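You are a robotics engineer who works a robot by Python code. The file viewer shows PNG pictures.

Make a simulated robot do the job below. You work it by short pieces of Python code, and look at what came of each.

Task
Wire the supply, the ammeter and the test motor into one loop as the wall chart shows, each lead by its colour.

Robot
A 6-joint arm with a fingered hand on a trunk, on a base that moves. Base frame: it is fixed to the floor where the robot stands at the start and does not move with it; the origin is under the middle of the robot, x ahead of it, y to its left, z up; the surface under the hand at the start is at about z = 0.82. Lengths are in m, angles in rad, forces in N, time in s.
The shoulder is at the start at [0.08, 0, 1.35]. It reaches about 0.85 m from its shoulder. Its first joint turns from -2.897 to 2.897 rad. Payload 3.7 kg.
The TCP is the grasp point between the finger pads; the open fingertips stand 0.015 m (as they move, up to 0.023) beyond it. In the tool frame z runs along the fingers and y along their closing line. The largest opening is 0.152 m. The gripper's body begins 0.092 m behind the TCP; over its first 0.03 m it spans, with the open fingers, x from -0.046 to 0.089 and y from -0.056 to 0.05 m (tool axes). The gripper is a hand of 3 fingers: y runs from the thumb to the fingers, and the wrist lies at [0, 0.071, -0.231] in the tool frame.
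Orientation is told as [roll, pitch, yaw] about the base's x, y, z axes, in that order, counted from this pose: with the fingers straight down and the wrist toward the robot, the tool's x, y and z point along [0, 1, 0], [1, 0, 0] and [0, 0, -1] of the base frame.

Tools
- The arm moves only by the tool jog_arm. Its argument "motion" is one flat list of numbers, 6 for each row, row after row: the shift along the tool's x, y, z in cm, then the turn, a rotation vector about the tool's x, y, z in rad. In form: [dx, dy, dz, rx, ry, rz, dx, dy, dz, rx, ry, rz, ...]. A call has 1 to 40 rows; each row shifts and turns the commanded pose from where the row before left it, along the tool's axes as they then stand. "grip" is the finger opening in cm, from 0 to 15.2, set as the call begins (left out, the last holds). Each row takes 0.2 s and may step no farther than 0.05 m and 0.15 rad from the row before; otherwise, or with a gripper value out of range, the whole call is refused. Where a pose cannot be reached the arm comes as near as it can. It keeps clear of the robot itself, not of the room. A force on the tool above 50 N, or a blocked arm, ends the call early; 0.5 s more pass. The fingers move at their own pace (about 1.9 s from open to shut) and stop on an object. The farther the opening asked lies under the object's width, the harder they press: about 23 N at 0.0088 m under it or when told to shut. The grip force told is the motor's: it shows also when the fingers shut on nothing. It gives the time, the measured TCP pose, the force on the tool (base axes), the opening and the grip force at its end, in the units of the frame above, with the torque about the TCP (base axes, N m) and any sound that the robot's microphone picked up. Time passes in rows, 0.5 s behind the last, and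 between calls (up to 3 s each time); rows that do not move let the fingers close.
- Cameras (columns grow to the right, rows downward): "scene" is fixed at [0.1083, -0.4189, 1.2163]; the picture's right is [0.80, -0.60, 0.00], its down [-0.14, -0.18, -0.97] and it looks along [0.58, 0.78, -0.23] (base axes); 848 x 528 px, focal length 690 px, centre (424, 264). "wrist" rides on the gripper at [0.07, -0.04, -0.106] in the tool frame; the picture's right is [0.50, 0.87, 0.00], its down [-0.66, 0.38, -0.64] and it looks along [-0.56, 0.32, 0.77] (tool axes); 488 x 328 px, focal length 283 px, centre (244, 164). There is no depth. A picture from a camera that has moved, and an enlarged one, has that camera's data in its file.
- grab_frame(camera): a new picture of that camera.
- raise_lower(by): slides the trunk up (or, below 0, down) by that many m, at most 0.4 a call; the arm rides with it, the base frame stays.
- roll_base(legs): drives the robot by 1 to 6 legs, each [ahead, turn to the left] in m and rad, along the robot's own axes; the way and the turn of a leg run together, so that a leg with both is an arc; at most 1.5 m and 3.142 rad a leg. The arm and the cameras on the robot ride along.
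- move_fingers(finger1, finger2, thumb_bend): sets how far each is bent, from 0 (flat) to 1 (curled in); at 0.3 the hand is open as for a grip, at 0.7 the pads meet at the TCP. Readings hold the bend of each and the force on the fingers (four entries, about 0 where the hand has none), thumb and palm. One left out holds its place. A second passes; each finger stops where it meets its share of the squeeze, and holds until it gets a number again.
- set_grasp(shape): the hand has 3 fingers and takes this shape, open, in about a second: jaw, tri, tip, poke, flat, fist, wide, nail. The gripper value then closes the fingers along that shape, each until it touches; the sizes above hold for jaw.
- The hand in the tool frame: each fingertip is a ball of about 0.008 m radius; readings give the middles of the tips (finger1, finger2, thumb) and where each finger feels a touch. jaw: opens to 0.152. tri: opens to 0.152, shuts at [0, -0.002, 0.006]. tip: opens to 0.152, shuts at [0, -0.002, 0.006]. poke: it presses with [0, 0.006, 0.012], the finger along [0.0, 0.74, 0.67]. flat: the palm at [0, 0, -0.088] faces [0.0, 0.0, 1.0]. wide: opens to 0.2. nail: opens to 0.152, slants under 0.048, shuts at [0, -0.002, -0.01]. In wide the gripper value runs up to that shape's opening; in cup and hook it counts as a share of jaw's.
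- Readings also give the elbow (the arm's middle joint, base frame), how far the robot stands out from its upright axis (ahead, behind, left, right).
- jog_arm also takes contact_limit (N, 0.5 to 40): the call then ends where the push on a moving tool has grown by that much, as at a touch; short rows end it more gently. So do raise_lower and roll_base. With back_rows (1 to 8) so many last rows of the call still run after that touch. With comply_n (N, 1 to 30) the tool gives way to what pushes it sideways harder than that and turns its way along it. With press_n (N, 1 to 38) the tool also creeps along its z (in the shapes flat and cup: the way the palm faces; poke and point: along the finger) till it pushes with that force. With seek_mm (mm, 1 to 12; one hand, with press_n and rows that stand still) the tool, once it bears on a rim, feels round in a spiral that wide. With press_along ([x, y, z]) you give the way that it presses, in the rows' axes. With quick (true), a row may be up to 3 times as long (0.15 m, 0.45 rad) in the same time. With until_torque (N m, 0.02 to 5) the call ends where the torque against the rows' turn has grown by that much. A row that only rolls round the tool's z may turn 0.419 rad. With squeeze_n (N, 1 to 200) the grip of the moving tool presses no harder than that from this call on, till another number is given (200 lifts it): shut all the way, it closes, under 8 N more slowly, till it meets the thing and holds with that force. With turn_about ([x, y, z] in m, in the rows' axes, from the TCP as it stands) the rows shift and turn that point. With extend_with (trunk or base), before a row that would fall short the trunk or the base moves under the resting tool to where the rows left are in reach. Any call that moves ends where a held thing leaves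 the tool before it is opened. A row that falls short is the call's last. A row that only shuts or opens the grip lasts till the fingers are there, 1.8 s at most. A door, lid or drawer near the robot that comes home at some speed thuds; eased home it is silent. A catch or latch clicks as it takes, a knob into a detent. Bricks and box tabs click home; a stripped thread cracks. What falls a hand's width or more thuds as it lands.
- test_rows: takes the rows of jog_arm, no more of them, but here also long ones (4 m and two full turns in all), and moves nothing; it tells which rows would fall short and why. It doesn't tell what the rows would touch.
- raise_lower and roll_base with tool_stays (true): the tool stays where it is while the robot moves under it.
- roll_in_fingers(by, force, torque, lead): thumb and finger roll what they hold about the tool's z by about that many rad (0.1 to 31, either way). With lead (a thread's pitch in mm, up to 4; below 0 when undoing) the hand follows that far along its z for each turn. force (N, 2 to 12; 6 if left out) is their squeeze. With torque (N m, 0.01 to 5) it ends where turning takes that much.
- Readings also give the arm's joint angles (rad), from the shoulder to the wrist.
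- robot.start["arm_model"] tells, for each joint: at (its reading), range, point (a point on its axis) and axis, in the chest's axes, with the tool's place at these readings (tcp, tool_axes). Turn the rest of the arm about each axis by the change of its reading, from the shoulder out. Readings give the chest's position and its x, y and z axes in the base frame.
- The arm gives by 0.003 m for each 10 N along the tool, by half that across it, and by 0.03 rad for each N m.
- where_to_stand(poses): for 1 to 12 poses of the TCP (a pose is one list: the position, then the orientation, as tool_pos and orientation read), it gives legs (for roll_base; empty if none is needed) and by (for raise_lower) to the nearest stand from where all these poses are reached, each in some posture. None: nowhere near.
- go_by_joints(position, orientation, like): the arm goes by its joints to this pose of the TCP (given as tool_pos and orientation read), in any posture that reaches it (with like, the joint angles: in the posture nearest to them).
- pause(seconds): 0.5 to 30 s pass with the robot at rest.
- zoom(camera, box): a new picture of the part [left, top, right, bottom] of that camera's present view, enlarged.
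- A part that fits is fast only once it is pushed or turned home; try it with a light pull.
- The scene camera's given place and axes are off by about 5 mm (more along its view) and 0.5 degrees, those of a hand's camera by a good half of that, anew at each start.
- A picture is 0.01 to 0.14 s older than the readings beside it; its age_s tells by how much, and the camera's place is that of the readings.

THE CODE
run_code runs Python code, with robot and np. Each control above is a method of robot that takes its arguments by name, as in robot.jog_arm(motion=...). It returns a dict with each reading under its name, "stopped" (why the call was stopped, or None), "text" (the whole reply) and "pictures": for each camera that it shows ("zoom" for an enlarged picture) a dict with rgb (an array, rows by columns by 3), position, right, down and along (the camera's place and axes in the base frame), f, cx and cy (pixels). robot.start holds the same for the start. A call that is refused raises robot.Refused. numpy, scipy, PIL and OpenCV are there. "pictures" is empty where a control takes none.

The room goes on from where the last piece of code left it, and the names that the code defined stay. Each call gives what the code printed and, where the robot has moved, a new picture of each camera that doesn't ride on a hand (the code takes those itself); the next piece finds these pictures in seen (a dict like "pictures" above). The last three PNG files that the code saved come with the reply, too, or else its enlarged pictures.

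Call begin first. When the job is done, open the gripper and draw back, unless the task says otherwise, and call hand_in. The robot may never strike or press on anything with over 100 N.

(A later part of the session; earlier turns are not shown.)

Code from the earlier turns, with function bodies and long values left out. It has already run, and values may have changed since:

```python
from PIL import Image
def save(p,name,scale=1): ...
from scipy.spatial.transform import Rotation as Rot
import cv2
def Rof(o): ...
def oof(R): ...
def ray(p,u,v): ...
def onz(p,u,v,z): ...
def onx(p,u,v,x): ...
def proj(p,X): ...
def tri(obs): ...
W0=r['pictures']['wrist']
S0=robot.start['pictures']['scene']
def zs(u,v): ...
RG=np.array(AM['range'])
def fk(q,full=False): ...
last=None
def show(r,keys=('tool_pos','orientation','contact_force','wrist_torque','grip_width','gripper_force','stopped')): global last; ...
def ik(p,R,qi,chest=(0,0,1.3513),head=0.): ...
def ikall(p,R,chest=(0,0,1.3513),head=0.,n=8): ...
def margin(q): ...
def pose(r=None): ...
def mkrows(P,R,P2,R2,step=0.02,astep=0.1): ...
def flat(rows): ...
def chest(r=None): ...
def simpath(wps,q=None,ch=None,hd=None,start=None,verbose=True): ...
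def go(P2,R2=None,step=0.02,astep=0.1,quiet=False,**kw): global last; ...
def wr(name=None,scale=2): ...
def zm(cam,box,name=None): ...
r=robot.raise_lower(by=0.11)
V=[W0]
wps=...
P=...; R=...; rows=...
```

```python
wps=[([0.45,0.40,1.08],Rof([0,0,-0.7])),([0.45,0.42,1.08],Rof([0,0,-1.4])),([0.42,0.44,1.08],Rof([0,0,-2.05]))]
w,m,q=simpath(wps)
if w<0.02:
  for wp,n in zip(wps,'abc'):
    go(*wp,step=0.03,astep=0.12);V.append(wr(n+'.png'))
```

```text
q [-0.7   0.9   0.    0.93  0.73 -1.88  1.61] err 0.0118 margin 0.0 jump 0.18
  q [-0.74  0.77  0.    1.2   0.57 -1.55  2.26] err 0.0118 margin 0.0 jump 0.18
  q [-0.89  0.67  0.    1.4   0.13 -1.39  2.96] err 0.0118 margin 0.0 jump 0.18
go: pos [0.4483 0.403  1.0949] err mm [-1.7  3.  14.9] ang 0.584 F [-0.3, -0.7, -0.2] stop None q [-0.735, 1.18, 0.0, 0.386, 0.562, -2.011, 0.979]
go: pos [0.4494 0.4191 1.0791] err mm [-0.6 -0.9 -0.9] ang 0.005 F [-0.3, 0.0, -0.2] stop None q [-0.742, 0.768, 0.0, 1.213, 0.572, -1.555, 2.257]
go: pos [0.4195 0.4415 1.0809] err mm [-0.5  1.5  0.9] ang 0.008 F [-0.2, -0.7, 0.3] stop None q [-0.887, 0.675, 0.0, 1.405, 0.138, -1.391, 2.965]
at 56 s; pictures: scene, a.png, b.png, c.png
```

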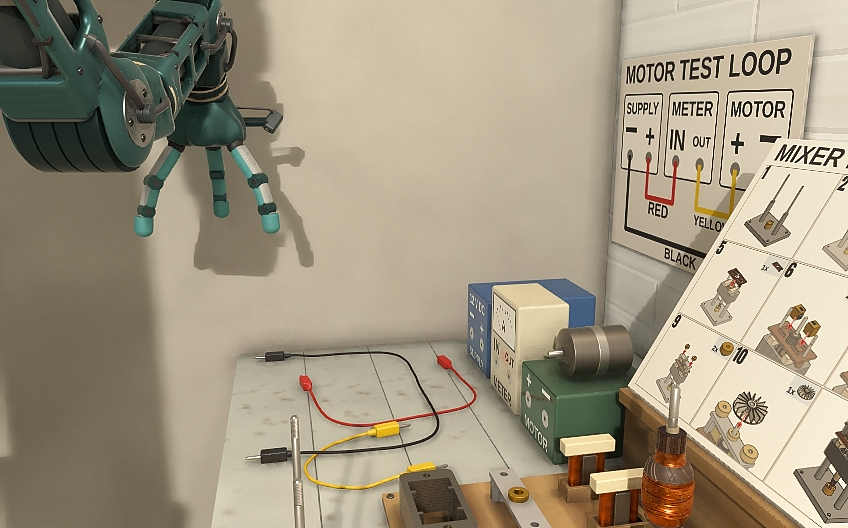

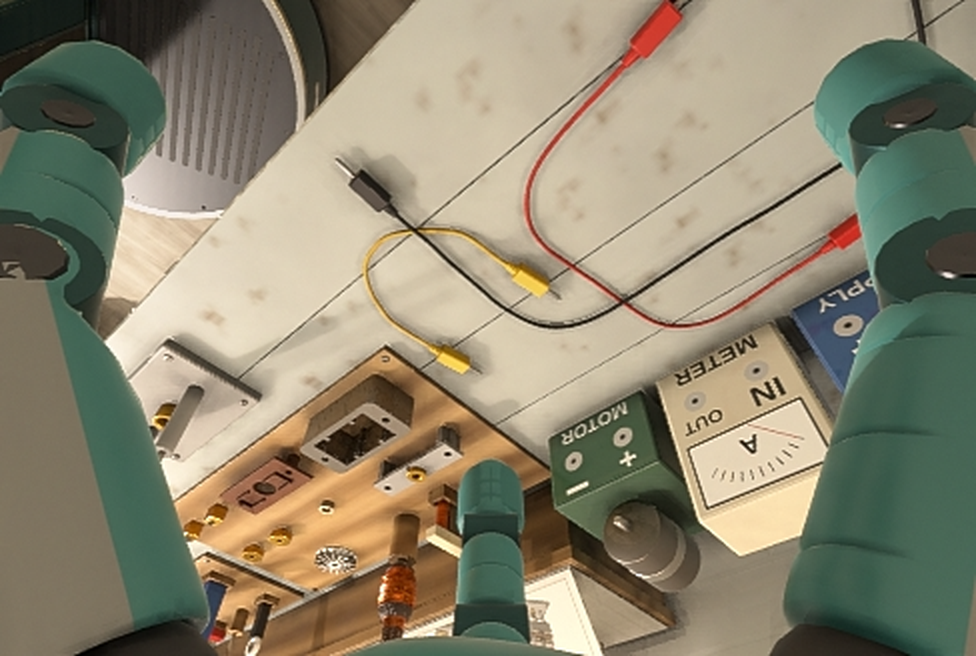

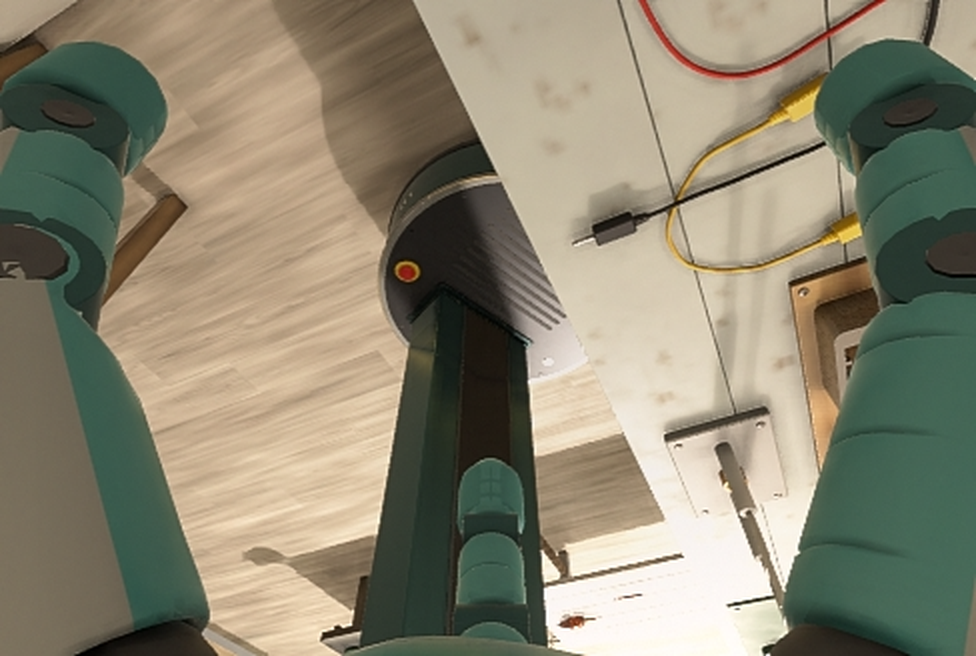

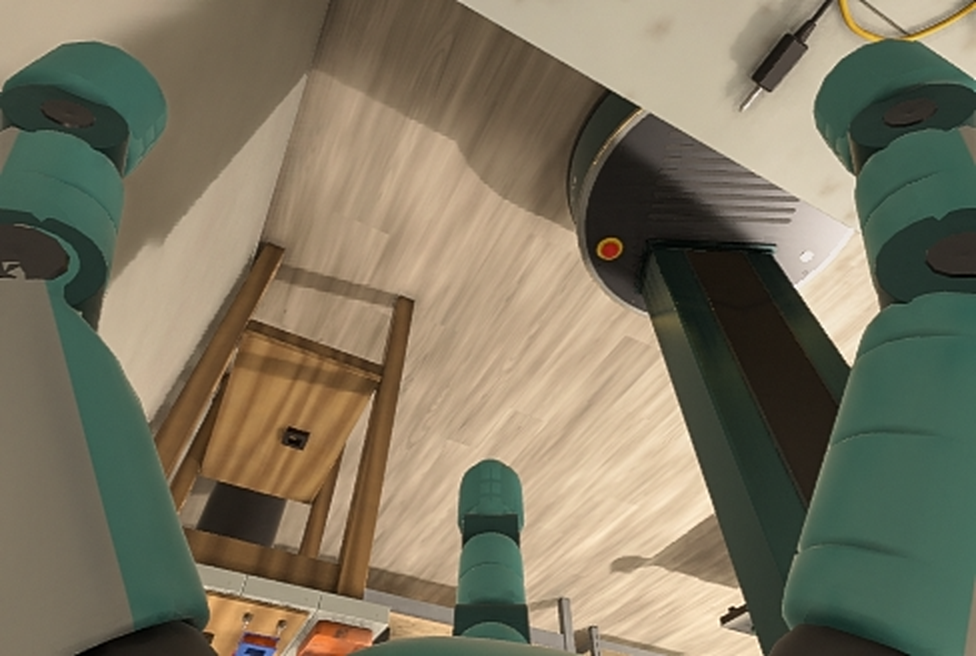

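```python
TH=-0.436
def setTH(t):
    global TH,eA,eL,RB
    TH=t;eA=np.array([np.cos(t),np.sin(t),0]);eL=np.array([-np.sin(t),np.cos(t),0]);RB=np.array([eA,eL,[0,0,1]])
setTH(TH)
def toB(X): return RB@np.array(X)
def frB(X): return RB.T@np.array(X,float)
p=V[-1]
for n,(u,v,z) in dict(wall1=(330,0,0),wall2=(262,238,0),leg1=(272,245,0),leg2=(405,298,0),edge1=(460,0,0.82),edge2=(850,228,0.82),top=(388,595,0.8),baseL=(570,185,0.05),btn=(608,249,0.3)).items():
    print(n,toB(onz(p,u/2,v/2,z)))
for u,v in [(236,357),(215,510),(440,342),(240,356)]: print(toB(onz(S0,u,v,0.82)))
def ortho(p,z=0.823,A=(0.15,0.7),L=(0.2,0.9),res=0.0008):
    a=np.arange(A[1],A[0],-res);l=np.arange(L[1],L[0],-res)
    LL,AA=np.meshgrid(l,a);X=AA[...,None]*eA+LL[...,None]*eL+np.array([0,0,z])
    d=X-np.array(p['position']);zz=d@np.array(p['along'])
    u=p['cx']+p['f']*(d@np.array(p['right']))/zz-0.5;v=p['cy']+p['f']*(d@np.array(p['down']))/zz-0.5
    u[zz<0.01]=-1
    im=cv2.remap(p['rgb'].astype('uint8'),u.astype('float32'),v.astype('float32'),cv2.INTER_CUBIC)
    st=0.05 if res>0.0003 else 0.01
    for x in np.arange(np.ceil(A[0]/st)*st,A[1],st):
        y=int((A[1]-x)/res);cv2.line(im,(0,y),(12,y),(0,0,255),1);cv2.putText(im,'%.2f'%x,(14,y+4),0,0.4,(0,0,255),1)
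    for x in np.arange(np.ceil(L[0]/st)*st,L[1],st):
        y=int((L[1]-x)/res);cv2.line(im,(y,0),(y,12),(0,0,255),1);cv2.putText(im,'%.2f'%x,(y-14,24),0,0.4,(0,0,255),1)
    return im
Image.fromarray(ortho(V[1])).save('a.png');Image.fromarray(ortho(S0)).save('b.png')
```

```text
wall1 [-0.0642  0.7805  0.    ]
wall2 [-0.6357  0.7754  0.    ]
leg1 [-0.6444  0.749   0.    ]
leg2 [-0.6448  0.3976  0.    ]
edge1 [0.1971 0.5985 0.82  ]
edge2 [0.1964 0.2793 0.82  ]
top [-0.5678  0.3541  0.8   ]
baseL [-0.1527  0.2047  0.05  ]
btn [-0.136   0.1634  0.3   ]
[0.1939 0.7536 0.82  ]
[0.1968 0.3141 0.82  ]
[0.5314 0.7564 0.82  ]
[0.2   0.757 0.82 ]
at 56 s; pictures: a.png, b.png
```

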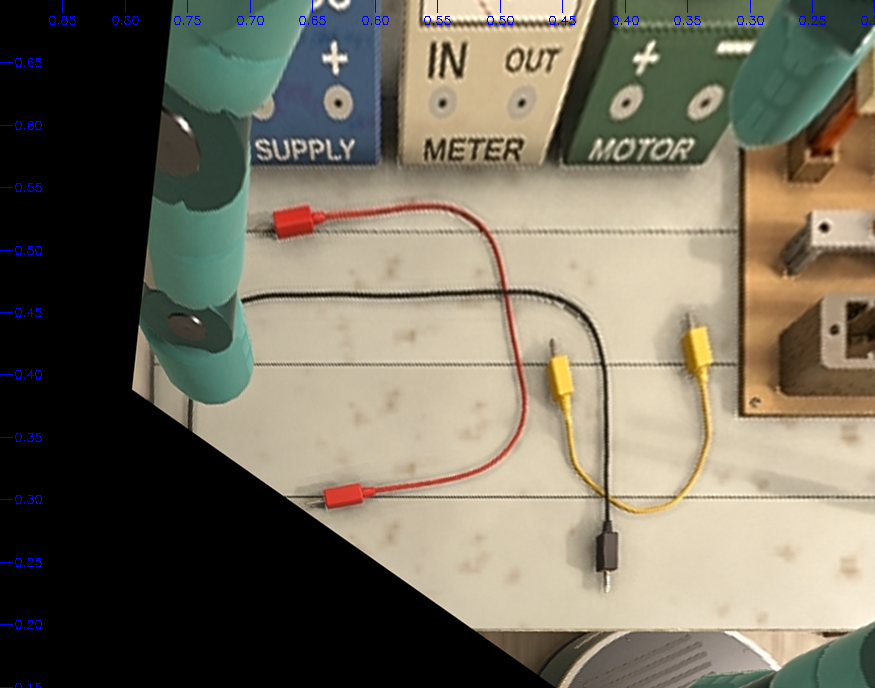

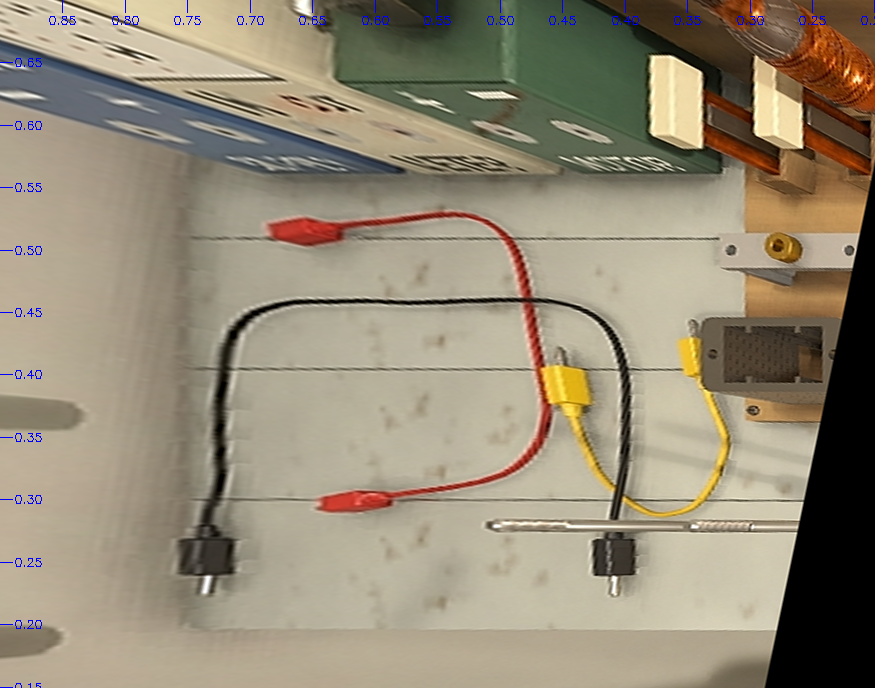

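```python
UP=np.array([0,0,1.])
def Rg(alpha,tilt,roll=0):
    al=np.radians(alpha);t=np.radians(tilt);a=eA*np.cos(al)+eL*np.sin(al)
    y=a*np.cos(t)+UP*np.sin(t);z=-UP*np.cos(t)+a*np.sin(t)
    return Rot.from_rotvec(a*np.radians(roll)).as_matrix()@np.array([np.cross(y,z),y,z]).T
tests={'S-':([0.535,0.69,0.868],Rg(0,22,12)),'IN':([0.535,0.55,0.868],Rg(0,22)),'M-':([0.535,0.36,0.868],Rg(0,22)),
'yelA':([0.385,0.45,0.836],Rg(0,22)),'yelB':([0.41,0.34,0.836],Rg(0,22)),'redA':([0.305,0.61,0.836],Rg(100,22)),'redB':([0.52,0.65,0.836],Rg(95,22)),
'blkB':([0.27,0.414,0.836],Rg(-180,22)),'hi':([0.4,0.5,0.95],Rg(0,22)),'hi90':([0.3,0.5,0.92],Rg(-90,22))}
hd=TH+np.pi/2
for bA,bL in [(0,0.40),(0.04,0.40)]:
 for cz in [1.36,1.40,1.44]:
  ch=frB([bA,bL,cz]);out=[]
  for n,(pb,R) in tests.items():
    al=np.arctan2(R[:,1]@eL,R[:,1]@eA)
    if n=='blkB': al=-2.9
    q,e=ik(frB(pb),R,[1.57,0.6,0,0.9,0,-1.7,-al],ch,hd);out.append(f'{n}:{e:.2f}/{margin(q):.2f}')
  print(bA,bL,cz,' '.join(out))
print(last['text'])
zm('scene',[400,390,460,430],'a.png');zm('scene',[290,430,350,470],'b.png')
```

```text
0 0.4 1.36 S-:0.00/0.29 IN:0.00/0.08 M-:0.00/0.13 yelA:0.15/0.00 yelB:0.08/0.00 redA:0.00/0.07 redB:0.02/0.00 blkB:0.00/0.07 hi:0.45/0.00 hi90:0.13/0.00
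0 0.4 1.4 S-:0.03/0.00 IN:0.00/0.28 M-:0.00/0.20 yelA:0.02/0.00 yelB:0.00/0.07 redA:0.00/0.21 redB:0.09/0.00 blkB:0.00/0.08 hi:0.35/0.00 hi90:0.01/0.00
0 0.4 1.44 S-:0.10/0.00 IN:0.03/0.00 M-:0.06/0.00 yelA:0.00/0.13 yelB:0.00/0.23 redA:0.00/0.36 redB:0.17/0.00 blkB:0.00/0.09 hi:0.24/0.00 hi90:0.00/0.13
0.04 0.4 1.36 S-:0.00/0.11 IN:0.06/0.00 M-:0.03/0.00 yelA:0.17/0.00 yelB:0.12/0.00 redA:0.00/0.04 redB:0.00/0.40 blkB:0.00/0.10 hi:0.46/0.00 hi90:0.14/0.00
0.04 0.4 1.4 S-:0.00/0.27 IN:0.00/0.09 M-:0.00/0.13 yelA:0.05/0.00 yelB:0.00/0.01 redA:0.00/0.18 redB:0.00/0.30 blkB:0.00/0.11 hi:0.36/0.00 hi90:0.02/0.00
0.04 0.4 1.44 S-:0.00/0.20 IN:0.00/0.27 M-:0.00/0.33 yelA:0.00/0.09 yelB:0.00/0.17 redA:0.00/0.32 redB:0.05/0.00 blkB:0.00/0.13 hi:0.26/0.00 hi90:0.00/0.13
clock: 56.0
tool_pos: [0.4195, 0.4415, 1.0809]
orientation: [-0.007, 0.004, -2.052]
contact_force: [-0.2, -0.7, 0.3]
wrist_torque: [0.02, 0.01, 0.0]
grip_width: 0.1499
gripper_force: 0.0
shape: jaw
bend: [0.3, 0.3, 0.31]
finger forces: [0.0, 0.1, 0.1, 0.1, 0.0, 0.0]
fingertips: [[0.0733, 0.0417, 0.0061], [-0.0728, 0.0419, 0.0063], [-0.0004, -0.0844, 0.0061]]
joint angles: [-0.887, 0.675, 0.0, 1.405, 0.138, -1.391, 2.965]
elbow: [0.2323, 0.1858, 1.2146]
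joints allow a turn about the tool's z of: [0.0, -1.745]
trunk travel left (down, up): [-0.82, 0.02]
robot x, y, heading: [0.0017, 0.0013, -0.001]
stands out: [0.529, 0.268, 0.529, 0.304]
chest position: [0.0003, 0.0, 1.4571]
chest axes: [[1.0, 0.0, 0.0001], [0.0, 1.0, -0.0003], [-0.0001, 0.0003, 1.0]]
at 56 s; pictures: a.png, b.png
```

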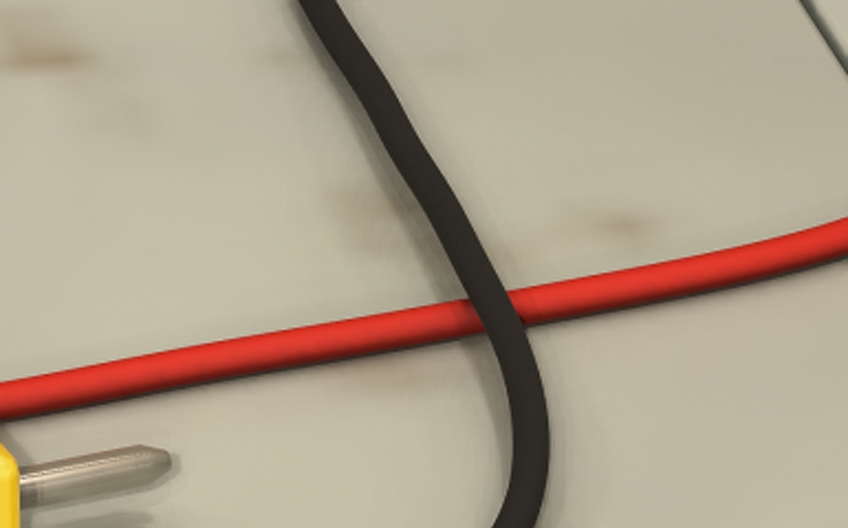

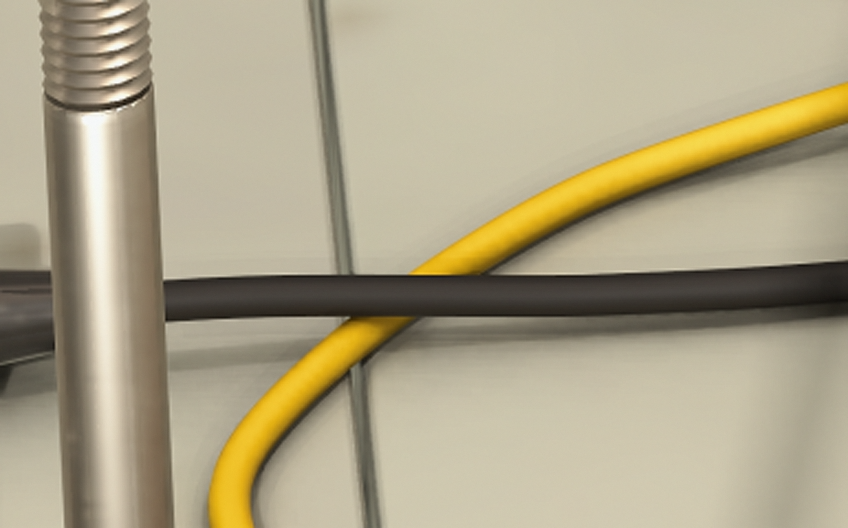

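```python
# rod top
o,d=ray(S0,294,417);t=(0.28-o@eA)/(d@eA);print('rod top',toB(o+d*t))
o,d=ray(S0,677,387);t=(0.55-o@eA)/(d@eA);print('armature top',toB(o+d*t))
for n,(u,v) in dict(meter=(493,287),supply=(469,285),shaft=(546,355),motorbox=(523,361)).items():
    o,d=ray(S0,u,v);t=(0.562-o@eA)/(d@eA);print(n,toB(o+d*t))
Pp=frB([0.40,0.52,1.04]);Rp=Rof([0,0,-2.2+0.15])
w,m,q=simpath([(Pp,Rp)])
h1=TH+np.radians(94);
for s,h in [(0,0.5),(0,h1),(0.15,h1),(0.3,h1),(0.43,h1),(0.43,0.5),(0.43,TH+0.17)]:
    ch=np.array([s*np.cos(h1),s*np.sin(h1),1.457]);q,e=ik(Pp,Rp,q,ch,h);pts=fk(q,True)[2]
    print(s,round(h,2),np.round(q,2),round(e,3),'elbow',toB(ch+Rot.from_euler('z',h).as_matrix()@pts[3]))
```

```text
rod top [0.28   0.576  0.7902]
armature top [0.55   0.0853 1.0168]
meter [0.562  0.5634 0.966 ]
supply [0.562  0.688  0.9368]
shaft [0.562  0.3613 0.9391]
motorbox [0.562  0.4343 0.9044]
  q [-0.47  0.78  0.    1.04  0.4  -1.25  2.51] err 0.0 margin 0.1 jump 0.11
0 0.5 [ 0.1   0.75  0.    1.1   0.44 -1.3   2.45] 0.0 elbow [0.2213 0.2559 1.2318]
0 1.2 [ 0.9   0.86  0.    0.87  0.5  -1.24  2.31] 0.0 elbow [0.2025 0.2708 1.2622]
0.15 1.2 [ 1.15  0.58  0.    1.43  0.59 -1.6   2.25] 0.0 elbow [0.1747 0.331  1.1906]
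0.3 1.2 [ 1.48  0.47  0.    1.63  0.71 -1.85  2.07] 0.0 elbow [0.1566 0.4095 1.1685]
0.43 1.2 [ 1.78  0.49  0.    1.6   0.79 -2.01  1.86] 0.008 elbow [0.1534 0.4829 1.1719]
0.43 0.5 [ 1.05  0.31  0.    1.86  0.81 -2.01  1.95] 0.07 elbow [0.1554 0.4777 1.1433]
0.43 -0.27 [ 0.15  0.25  0.    1.98  0.79 -2.01  2.07] 0.022 elbow [0.1662 0.4448 1.1348]
at 56 s; pictures: none, as the robot has not moved
```

```python
Pp=frB([0.39,0.52,0.995]);Rp=Rof([0,0,-2.05])
w,m,q=simpath([(Pp,Rp)])
go(Pp,Rp,step=0.03)
V.append(wr('a.png'))
r=robot.roll_base(legs=[[0,float(h1)]],tool_stays=True);last=r;print(r['text'])
if not r['stopped']:
    V.append(wr('b.png'))
```

```text
q [-0.49  0.74  0.    0.94  0.42 -1.12  2.46] err 0.0 margin 0.11 jump 0.14
go: pos [0.5732 0.3058 0.9954] err mm [ 0.1 -0.8  0.4] ang 0.001 F [-0.1, -0.1, -0.4] stop None q [-0.485, 0.744, 0.0, 0.939, 0.421, -1.115, 2.459]
clock: 68.3
tool_pos: [0.5735, 0.3022, 0.9938]
orientation: [0.002, -0.002, -2.053]
contact_force: [0.0, 0.7, 0.9]
wrist_torque: [-0.01, 0.01, -0.04]
grip_width: 0.1499
gripper_force: 0.0
shape: jaw
bend: [0.3, 0.3, 0.31]
finger forces: [0.0, 0.1, 0.0, 0.1, 0.0, 0.0]
fingertips: [[0.0733, 0.0417, 0.0061], [-0.0728, 0.0419, 0.0063], [-0.0004, -0.0844, 0.0061]]
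joint angles: [0.887, 0.831, 0.0, 0.763, 0.524, -1.112, 2.246]
elbow: [0.2939, 0.159, 1.2536]
trunk travel left (down, up): [-0.819, 0.021]
robot x, y, heading: [-0.0012, 0.0018, 1.199]
stands out: [0.585, 0.268, 0.304, 0.525]
chest position: [0.0, 0.0007, 1.4583]
chest axes: [[0.3623, 0.9321, 0.0], [-0.9321, 0.3623, 0.0001], [0.0001, 0.0, 1.0]]
at 68 s; pictures: scene, a.png, b.png
```

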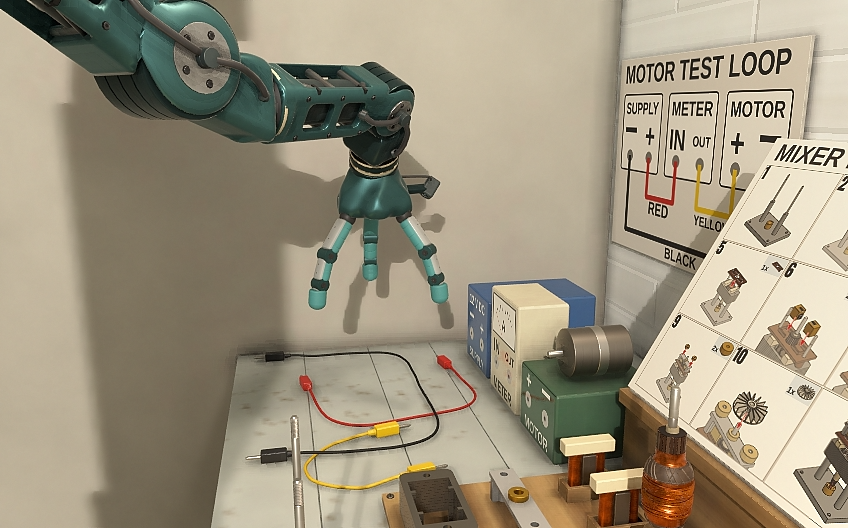

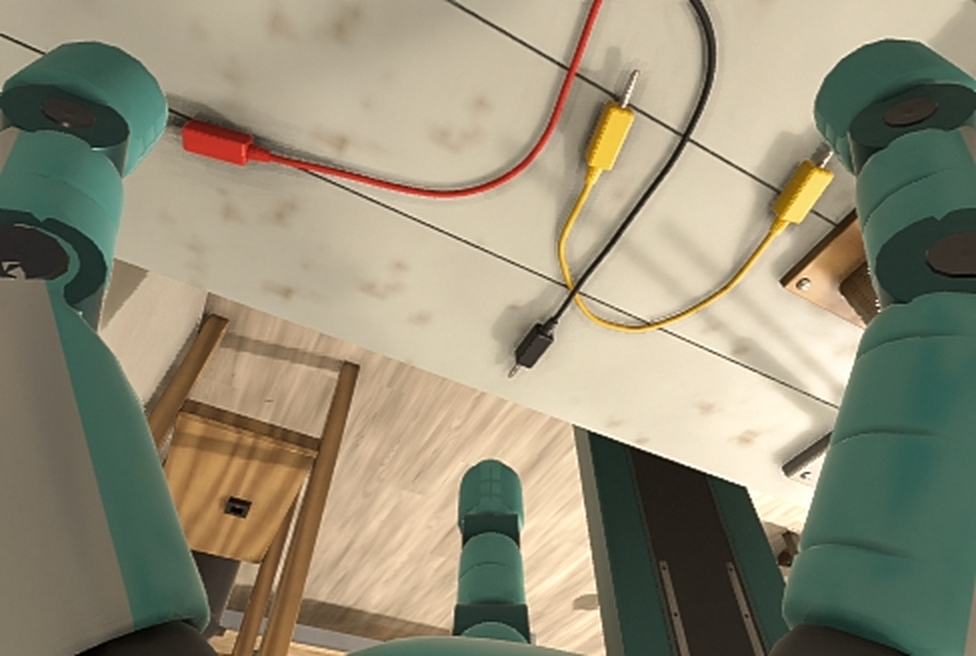

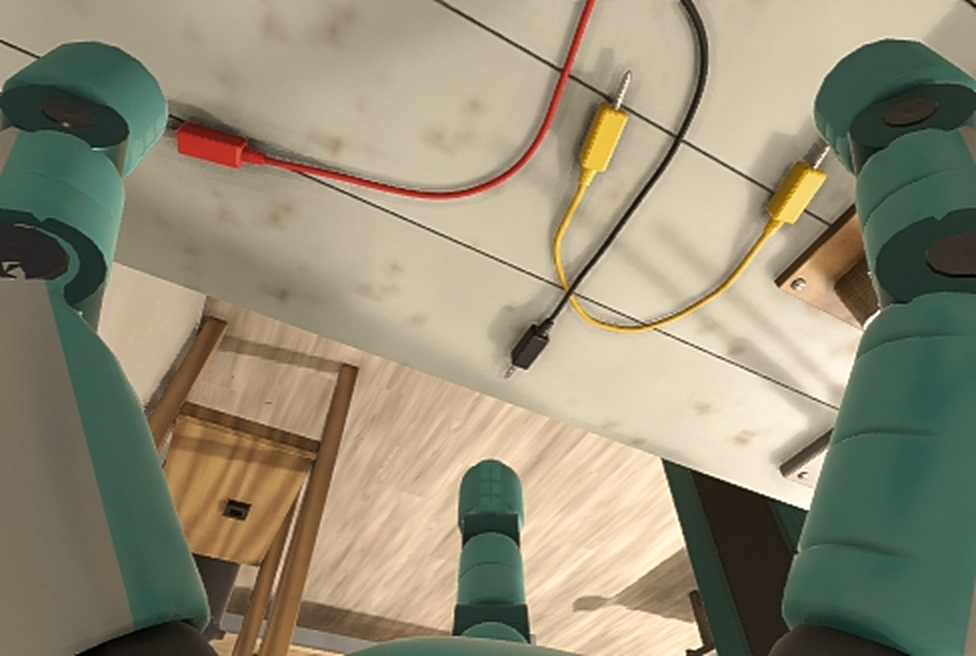

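```python
r=robot.roll_base(legs=[[0.42,0]],tool_stays=True,contact_limit=15);last=r;print(r['text'])
print(toB([*r['robot x, y, heading'][:2],0]))
if not r['stopped']:
    r=robot.roll_base(legs=[[0,float(TH+0.17-r['robot x, y, heading'][2])]],tool_stays=True);last=r;print(r['text'])
V.append(wr('a.png'))
```

```text
clock: 77.4
tool_pos: [0.5755, 0.3047, 0.9952]
orientation: [0.004, -0.002, -2.054]
contact_force: [-0.2, -0.1, 0.6]
wrist_torque: [0.01, -0.01, -0.01]
grip_width: 0.1499
gripper_force: 0.1
shape: jaw
bend: [0.3, 0.3, 0.31]
finger forces: [0.0, 0.0, 0.1, 0.0, 0.0, 0.0]
fingertips: [[0.0733, 0.0417, 0.0061], [-0.0728, 0.0419, 0.0063], [-0.0004, -0.0844, 0.0061]]
joint angles: [1.761, 0.41, 0.0, 1.546, 0.747, -1.911, 1.768]
elbow: [0.3265, 0.3786, 1.1595]
trunk travel left (down, up): [-0.819, 0.021]
robot x, y, heading: [0.1542, 0.3951, 1.196]
stands out: [0.268, 0.268, 0.304, 0.524]
chest position: [0.1552, 0.3948, 1.4586]
chest axes: [[0.3643, 0.9313, -0.0003], [-0.9313, 0.3643, 0.0002], [0.0003, 0.0002, 1.0]]
[-0.0271  0.4233  0.    ]
clock: 89.9
tool_pos: [0.5733, 0.2954, 0.9959]
orientation: [0.004, 0.002, -2.072]
contact_force: [-0.2, 0.0, 0.3]
wrist_torque: [-0.02, -0.03, -0.01]
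grip_width: 0.1499
gripper_force: 0.0
shape: jaw
bend: [0.3, 0.3, 0.31]
finger forces: [0.0, 0.1, 0.0, 0.0, 0.0, 0.0]
fingertips: [[0.0733, 0.0417, 0.0061], [-0.0728, 0.0419, 0.0063], [-0.0004, -0.0844, 0.0061]]
joint angles: [0.136, 0.168, 0.0, 1.916, 0.747, -1.902, 1.969]
elbow: [0.3154, 0.3333, 1.1267]
trunk travel left (down, up): [-0.819, 0.021]
robot x, y, heading: [0.1534, 0.3953, -0.286]
stands out: [0.533, 0.268, 0.304, 0.304]
chest position: [0.1549, 0.3946, 1.4586]
chest axes: [[0.9593, -0.2825, 0.0], [0.2825, 0.9593, -0.0002], [0.0001, 0.0002, 1.0]]
at 90 s; pictures: scene, a.png
```

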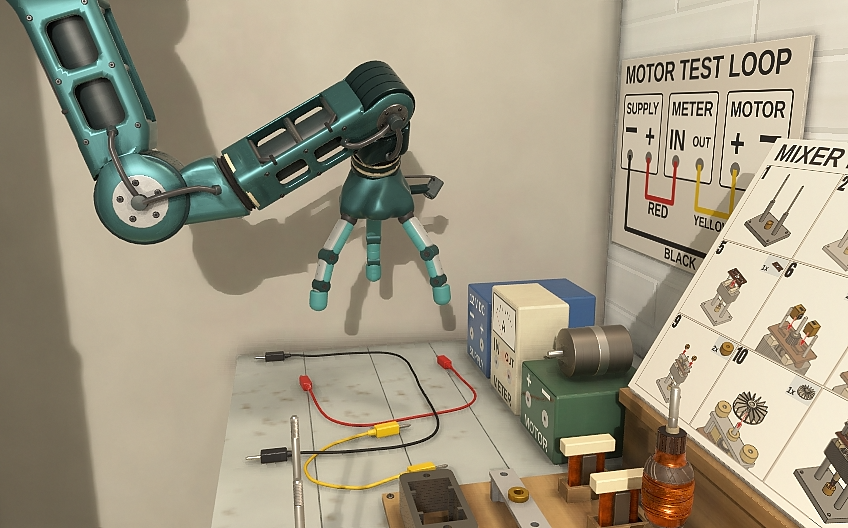

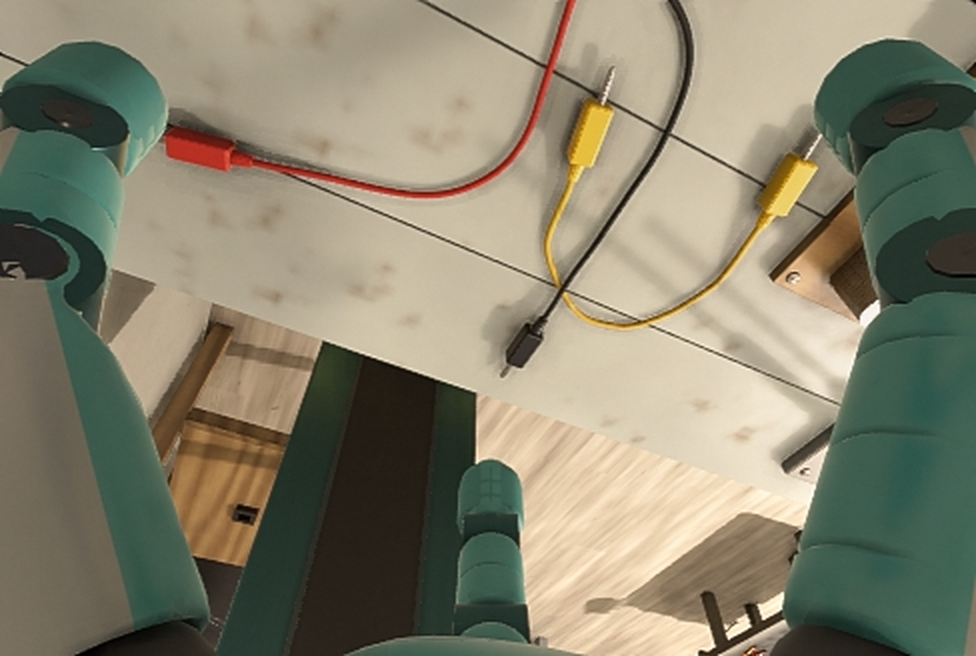

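```python
def Rcam(az,pitch):
    # hand pose whose camera looks along bench azimuth az; hand axis tilted forward by pitch
    R=Rg(az+60,0);a=np.radians(az);s=-eA*np.sin(a)+eL*np.cos(a)
    return Rot.from_rotvec(-s*np.radians(pitch)).as_matrix()@R
wps=[(frB([0.42,0.52,0.985]),Rg(-45,30)),(frB([0.44,0.52,0.985]),Rg(0,45)),(frB([0.44,0.56,1.02]),Rcam(0,50))]
w,m,q=simpath(wps)
if w<0.01:
  for wp,n in zip(wps,'abc'):
    go(*wp,step=0.03,astep=0.12);V.append(wr(n+'.png'))
```

```text
q [-0.22  0.16  0.    1.85  0.16 -2.01  1.24] err 0.089 margin 0.0 jump 0.12
  q [-0.15  0.    0.    2.01 -0.03 -1.93  0.29] err 0.089 margin 0.0 jump 0.17
  q [-0.52  0.03  0.    1.97 -0.8  -1.93 -0.43] err 0.089 margin 0.0 jump 0.17
at 90 s; pictures: none, as the robot has not moved
```

```python
wps=[(frB([0.44,0.52,0.985]),Rot.from_rotvec(-eL*0.45).as_matrix()@pose()[1]),(frB([0.45,0.52,0.985]),Rg(0,45)),(frB([0.45,0.56,1.02]),Rcam(0,55))]
w,m,q=simpath(wps)
if w<0.01:
  for wp,n in zip(wps,'abc'):
    go(*wp,step=0.03,astep=0.12);V.append(wr(n+'.png'))
```

```text
q [ 0.1  -0.02  0.    2.    0.68 -1.47  1.63] err 0.0 margin 0.22 jump 0.17
  q [-0.14  0.03  0.    1.98 -0.03 -1.93  0.28] err 0.0 margin 0.08 jump 0.17
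  q [-0.53  0.01  0.    1.94 -0.83 -1.84 -0.34] err 0.0 margin 0.06 jump 0.17
go: pos [0.6183 0.2857 0.9853] err mm [-0.1  0.2  0.3] ang 0.005 F [-0.1, -1.0, -0.3] stop None q [0.096, -0.021, 0.0, 2.004, 0.675, -1.461, 1.632]
go: pos [0.6268 0.2817 0.984 ] err mm [-0.7  0.4 -1. ] ang 0.012 F [-0.3, -0.1, -0.4] stop None q [-0.141, 0.037, 0.0, 1.974, -0.026, -1.937, 0.276]
go: pos [0.644  0.3174 1.0197] err mm [-0.4 -0.2 -0.3] ang 0.003 F [-0.1, -0.2, -0.7] stop None q [-0.536, 0.012, 0.0, 1.932, -0.833, -1.838, -0.339]
at 97 s; pictures: scene, a.png, b.png, c.png
```

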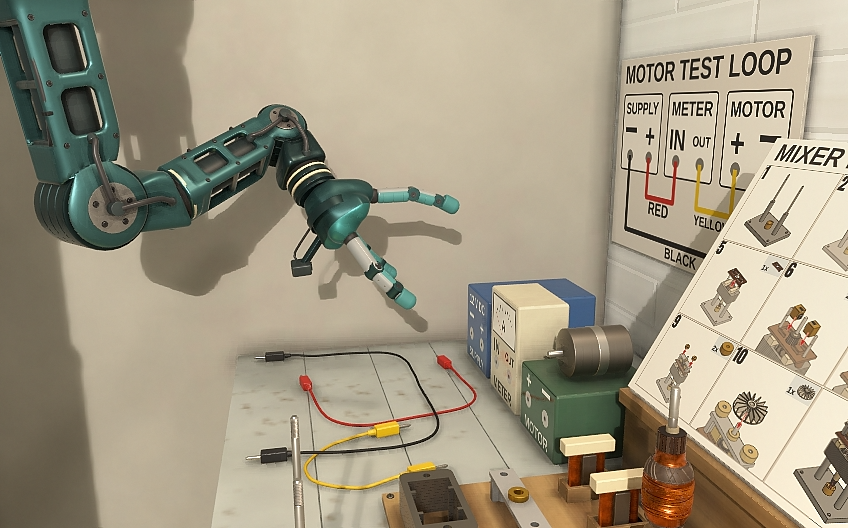

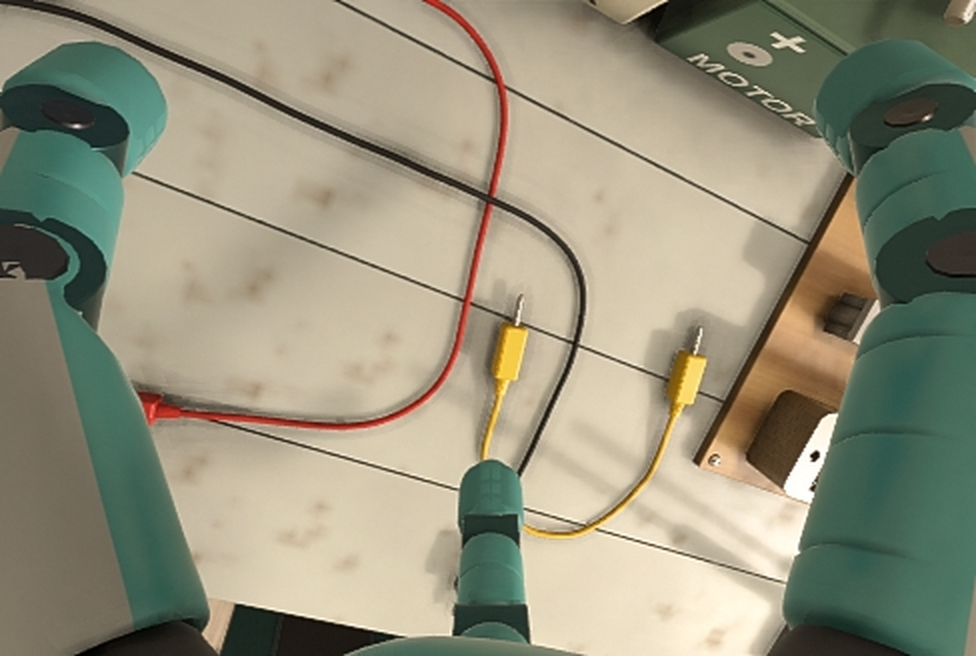

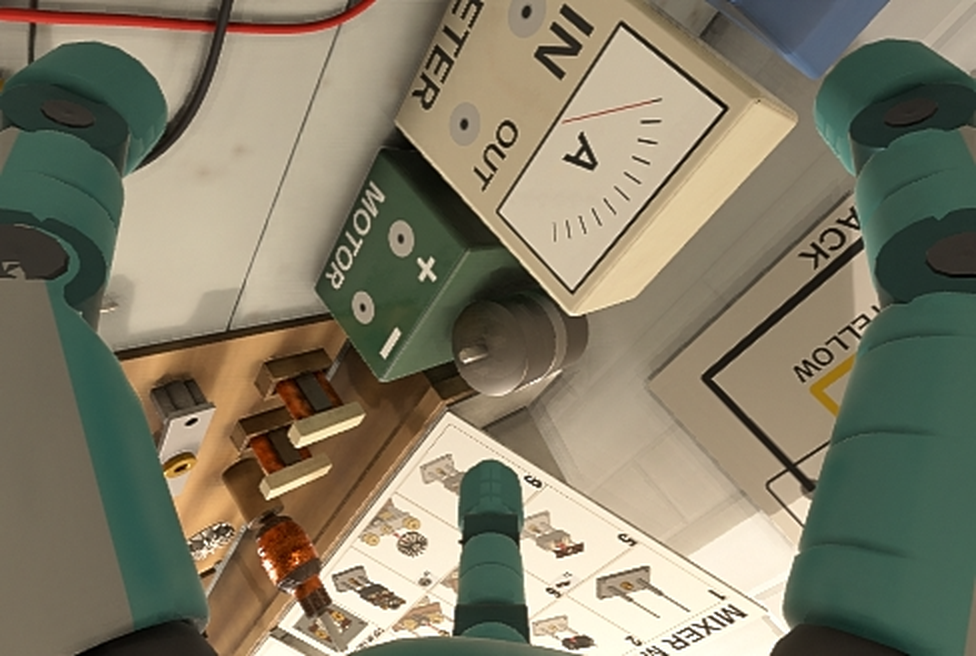

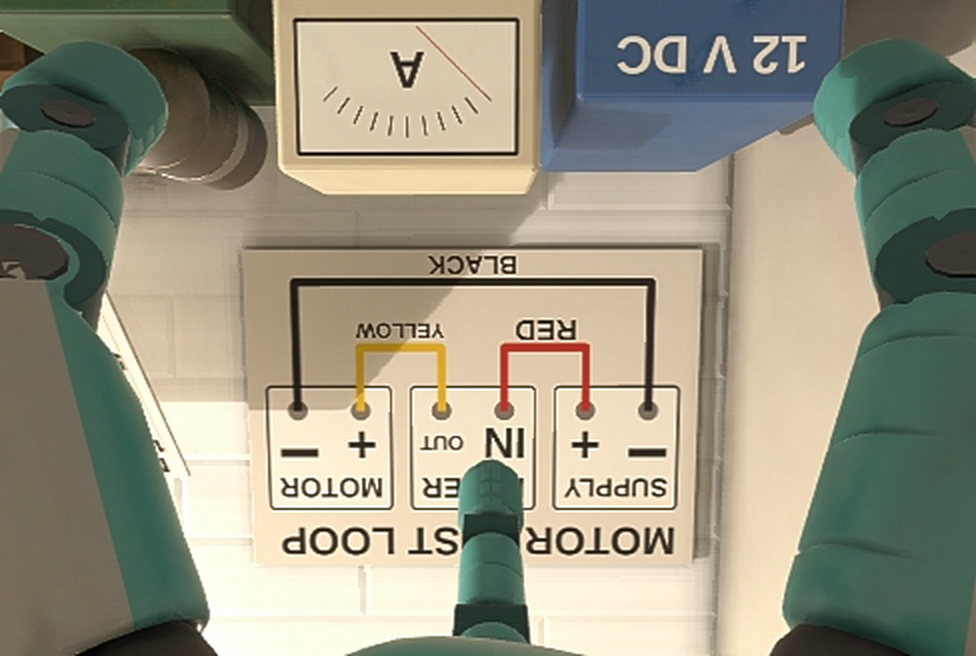

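```python
SK={'M-':[0.567,0.362,0.862],'M+':[0.567,0.419,0.862],'OUT':[0.567,0.494,0.862],'IN':[0.567,0.551,0.862],'S+':[0.567,0.627,0.862],'S-':[0.567,0.684,0.862]}
def rect(p,c,half=0.016,res=0.0001):
    g=np.arange(-half,half,res)+res/2
    U,W=np.meshgrid(-g,-g);X=frB(c)+U[...,None]*eL+W[...,None]*UP
    d=X-np.array(p['position']);zz=d@np.array(p['along'])
    u=p['cx']+p['f']*(d@np.array(p['right']))/zz-0.5;v=p['cy']+p['f']*(d@np.array(p['down']))/zz-0.5
    return cv2.remap(p['rgb'].astype('uint8'),u.astype('float32'),v.astype('float32'),cv2.INTER_CUBIC),X
def zat(cam,p,X,size,name=None):
    u,v=proj(p,X);W,H=(848,528) if cam=='scene' else (488,328)
    dist=(np.array(X)-p['position'])@p['along'];h=max(size*p['f']/dist,H/12.5);w=h*W/H
    u=np.clip(u,w,W-w);v=np.clip(v,h,H-h)
    return zm(cam,[u-w,v-h,u+w,v+h],name)
wps=[(frB([0.44,0.55,0.95]),Rcam(0,30))]
w,m,q=simpath(wps)
if w<0.01:
    go(*wps[0]);p=wr('a.png');V.append(p)
    ims=[];ims2=[]
    for n,c in SK.items():
        z=zat('wrist',p,frB(c),0.02);ims.append(rect(z,c,res=0.00016)[0])
        z=zat('scene',S0,frB(c),0.02);ims2.append(rect(z,c,res=0.00016)[0])
    Image.fromarray(np.vstack([np.hstack(ims[::-1]),np.hstack(ims2[::-1])])).save('b.png')
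```

```text
q [-0.38  0.16  0.    1.69 -0.63 -2.   -0.58] err 0.0 margin 0.01 jump 0.11
go: pos [0.6325 0.3112 0.9506] err mm [ 1.4 -1.5  0.6] ang 0.004 F [1.0, -0.6, 0.9] stop None q [-0.377, 0.164, 0.0, 1.691, -0.628, -1.995, -0.583]
at 98 s; pictures: scene, a.png, b.png
```

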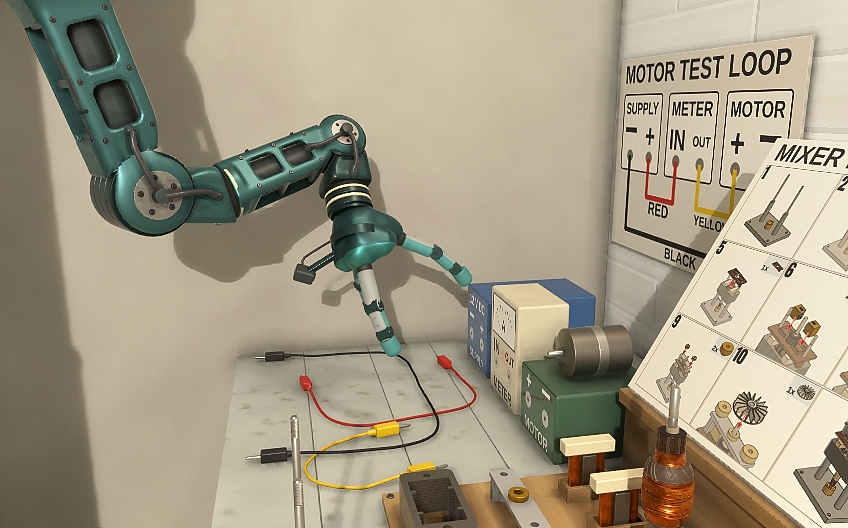

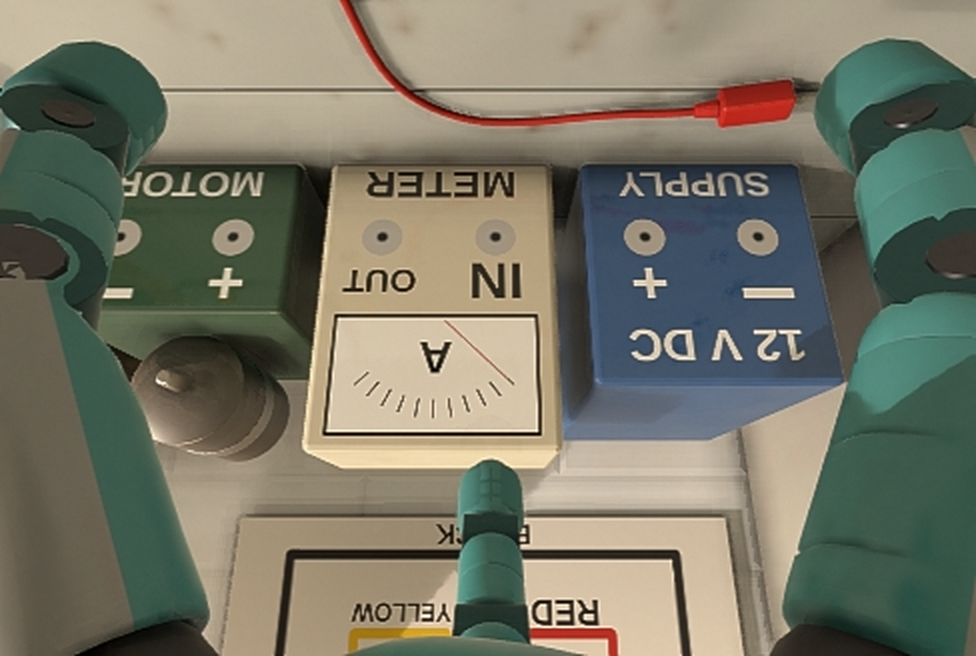

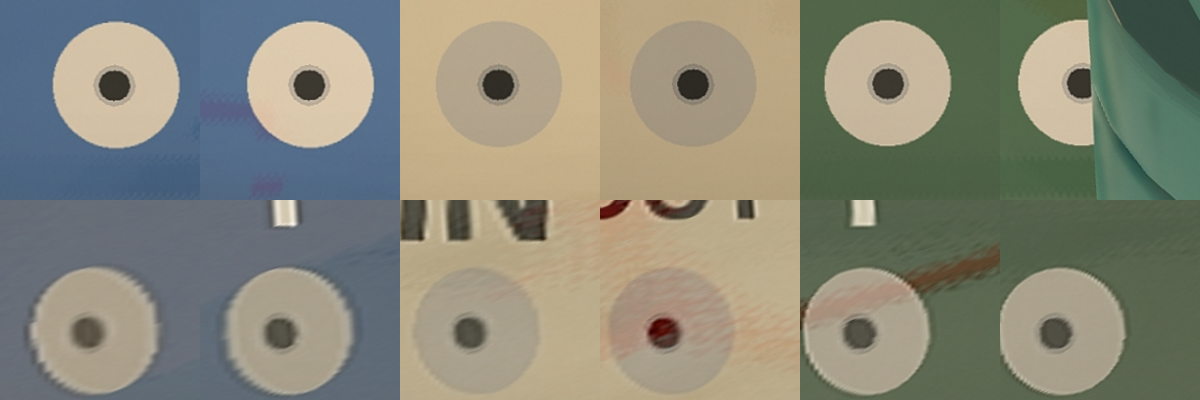

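```python
OBS=[]  # (cam, pic(no rgb), name, u, v)
def findhole(z,c):
    im,X=rect(z,c,half=0.016,res=0.0001)
    g=cv2.GaussianBlur(im.astype('float32').mean(2),(0,0),1.5)
    yy,xx=np.mgrid[-70:71,-70:71];rr=np.hypot(xx,yy)
    k=np.where(rr<22,-1.,0)/np.sum(rr<22)+np.where((rr>36)&(rr<70),1.,0)/np.sum((rr>36)&(rr<70))
    s=cv2.filter2D(g,-1,k.astype('float32'));s[:70]=0;s[-70:]=0;s[:,:70]=0;s[:,-70:]=0
    y,x=np.unravel_index(s.argmax(),s.shape)
    Y,Xx=np.mgrid[:g.shape[0],:g.shape[1]];rr=np.hypot(Y-y,Xx-x)
    ring=g[(rr>42)&(rr<70)];hi=np.median(ring);lo=np.median(g[rr<15])
    if s.max()<35 or ring.std()>0.13*hi: return None
    m=(g<(hi+lo)/2)&(rr<36)
    if not 1400<m.sum()<2600: return None
    return proj(z,X[m].mean(0))
def collect(cam,p):
    got=[]
    for n,c in SK.items():
        u,v=proj(p,frB(c));W,H=(848,528) if cam=='scene' else (488,328)
        if not(8<u<W-8 and 8<v<H-8) or (frB(c)-p['position'])@p['along']<0.02: continue
        z=zat(cam,p,frB(c),0.02);uv=findhole(z,c)
        if uv is not None: OBS.append((cam,{k:v for k,v in z.items() if k!='rgb'},n,uv[0],uv[1]));got.append(n)
    print(cam,got)
collect('wrist',V[-1])
views=[(frB([0.44,0.62,0.94]),Rg(0,35)),(frB([0.44,0.52,0.94]),Rg(0,35)),(frB([0.43,0.45,0.95]),Rcam(0,35)),(frB([0.43,0.46,0.95]),Rcam(45,30)),(frB([0.43,0.56,0.95]),Rcam(35,25))]
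w,m,q=simpath(views)
```

```text
wrist ['M+', 'OUT', 'IN', 'S+', 'S-']
  q [-0.39  0.2   0.    1.65  0.05 -1.93  0.55] err 0.0454 margin 0.0 jump 0.15
  q [-0.12  0.09  0.    1.8   0.03 -1.97  0.28] err 0.0454 margin 0.0 jump 0.15
  q [-0.13 -0.03  0.    1.9  -0.64 -1.79 -0.75] err 0.0454 margin 0.0 jump 0.16
  q [ 0.12 -0.06  0.    1.96 -0.35 -1.41 -1.67] err 0.0454 margin 0.0 jump 0.16
  q [-0.3   0.08  0.    1.83 -0.58 -1.73 -1.22] err 0.0454 margin 0.0 jump 0.17
at 98 s; pictures: 101_zoom.png, 102_zoom.png, 103_zoom.png
```

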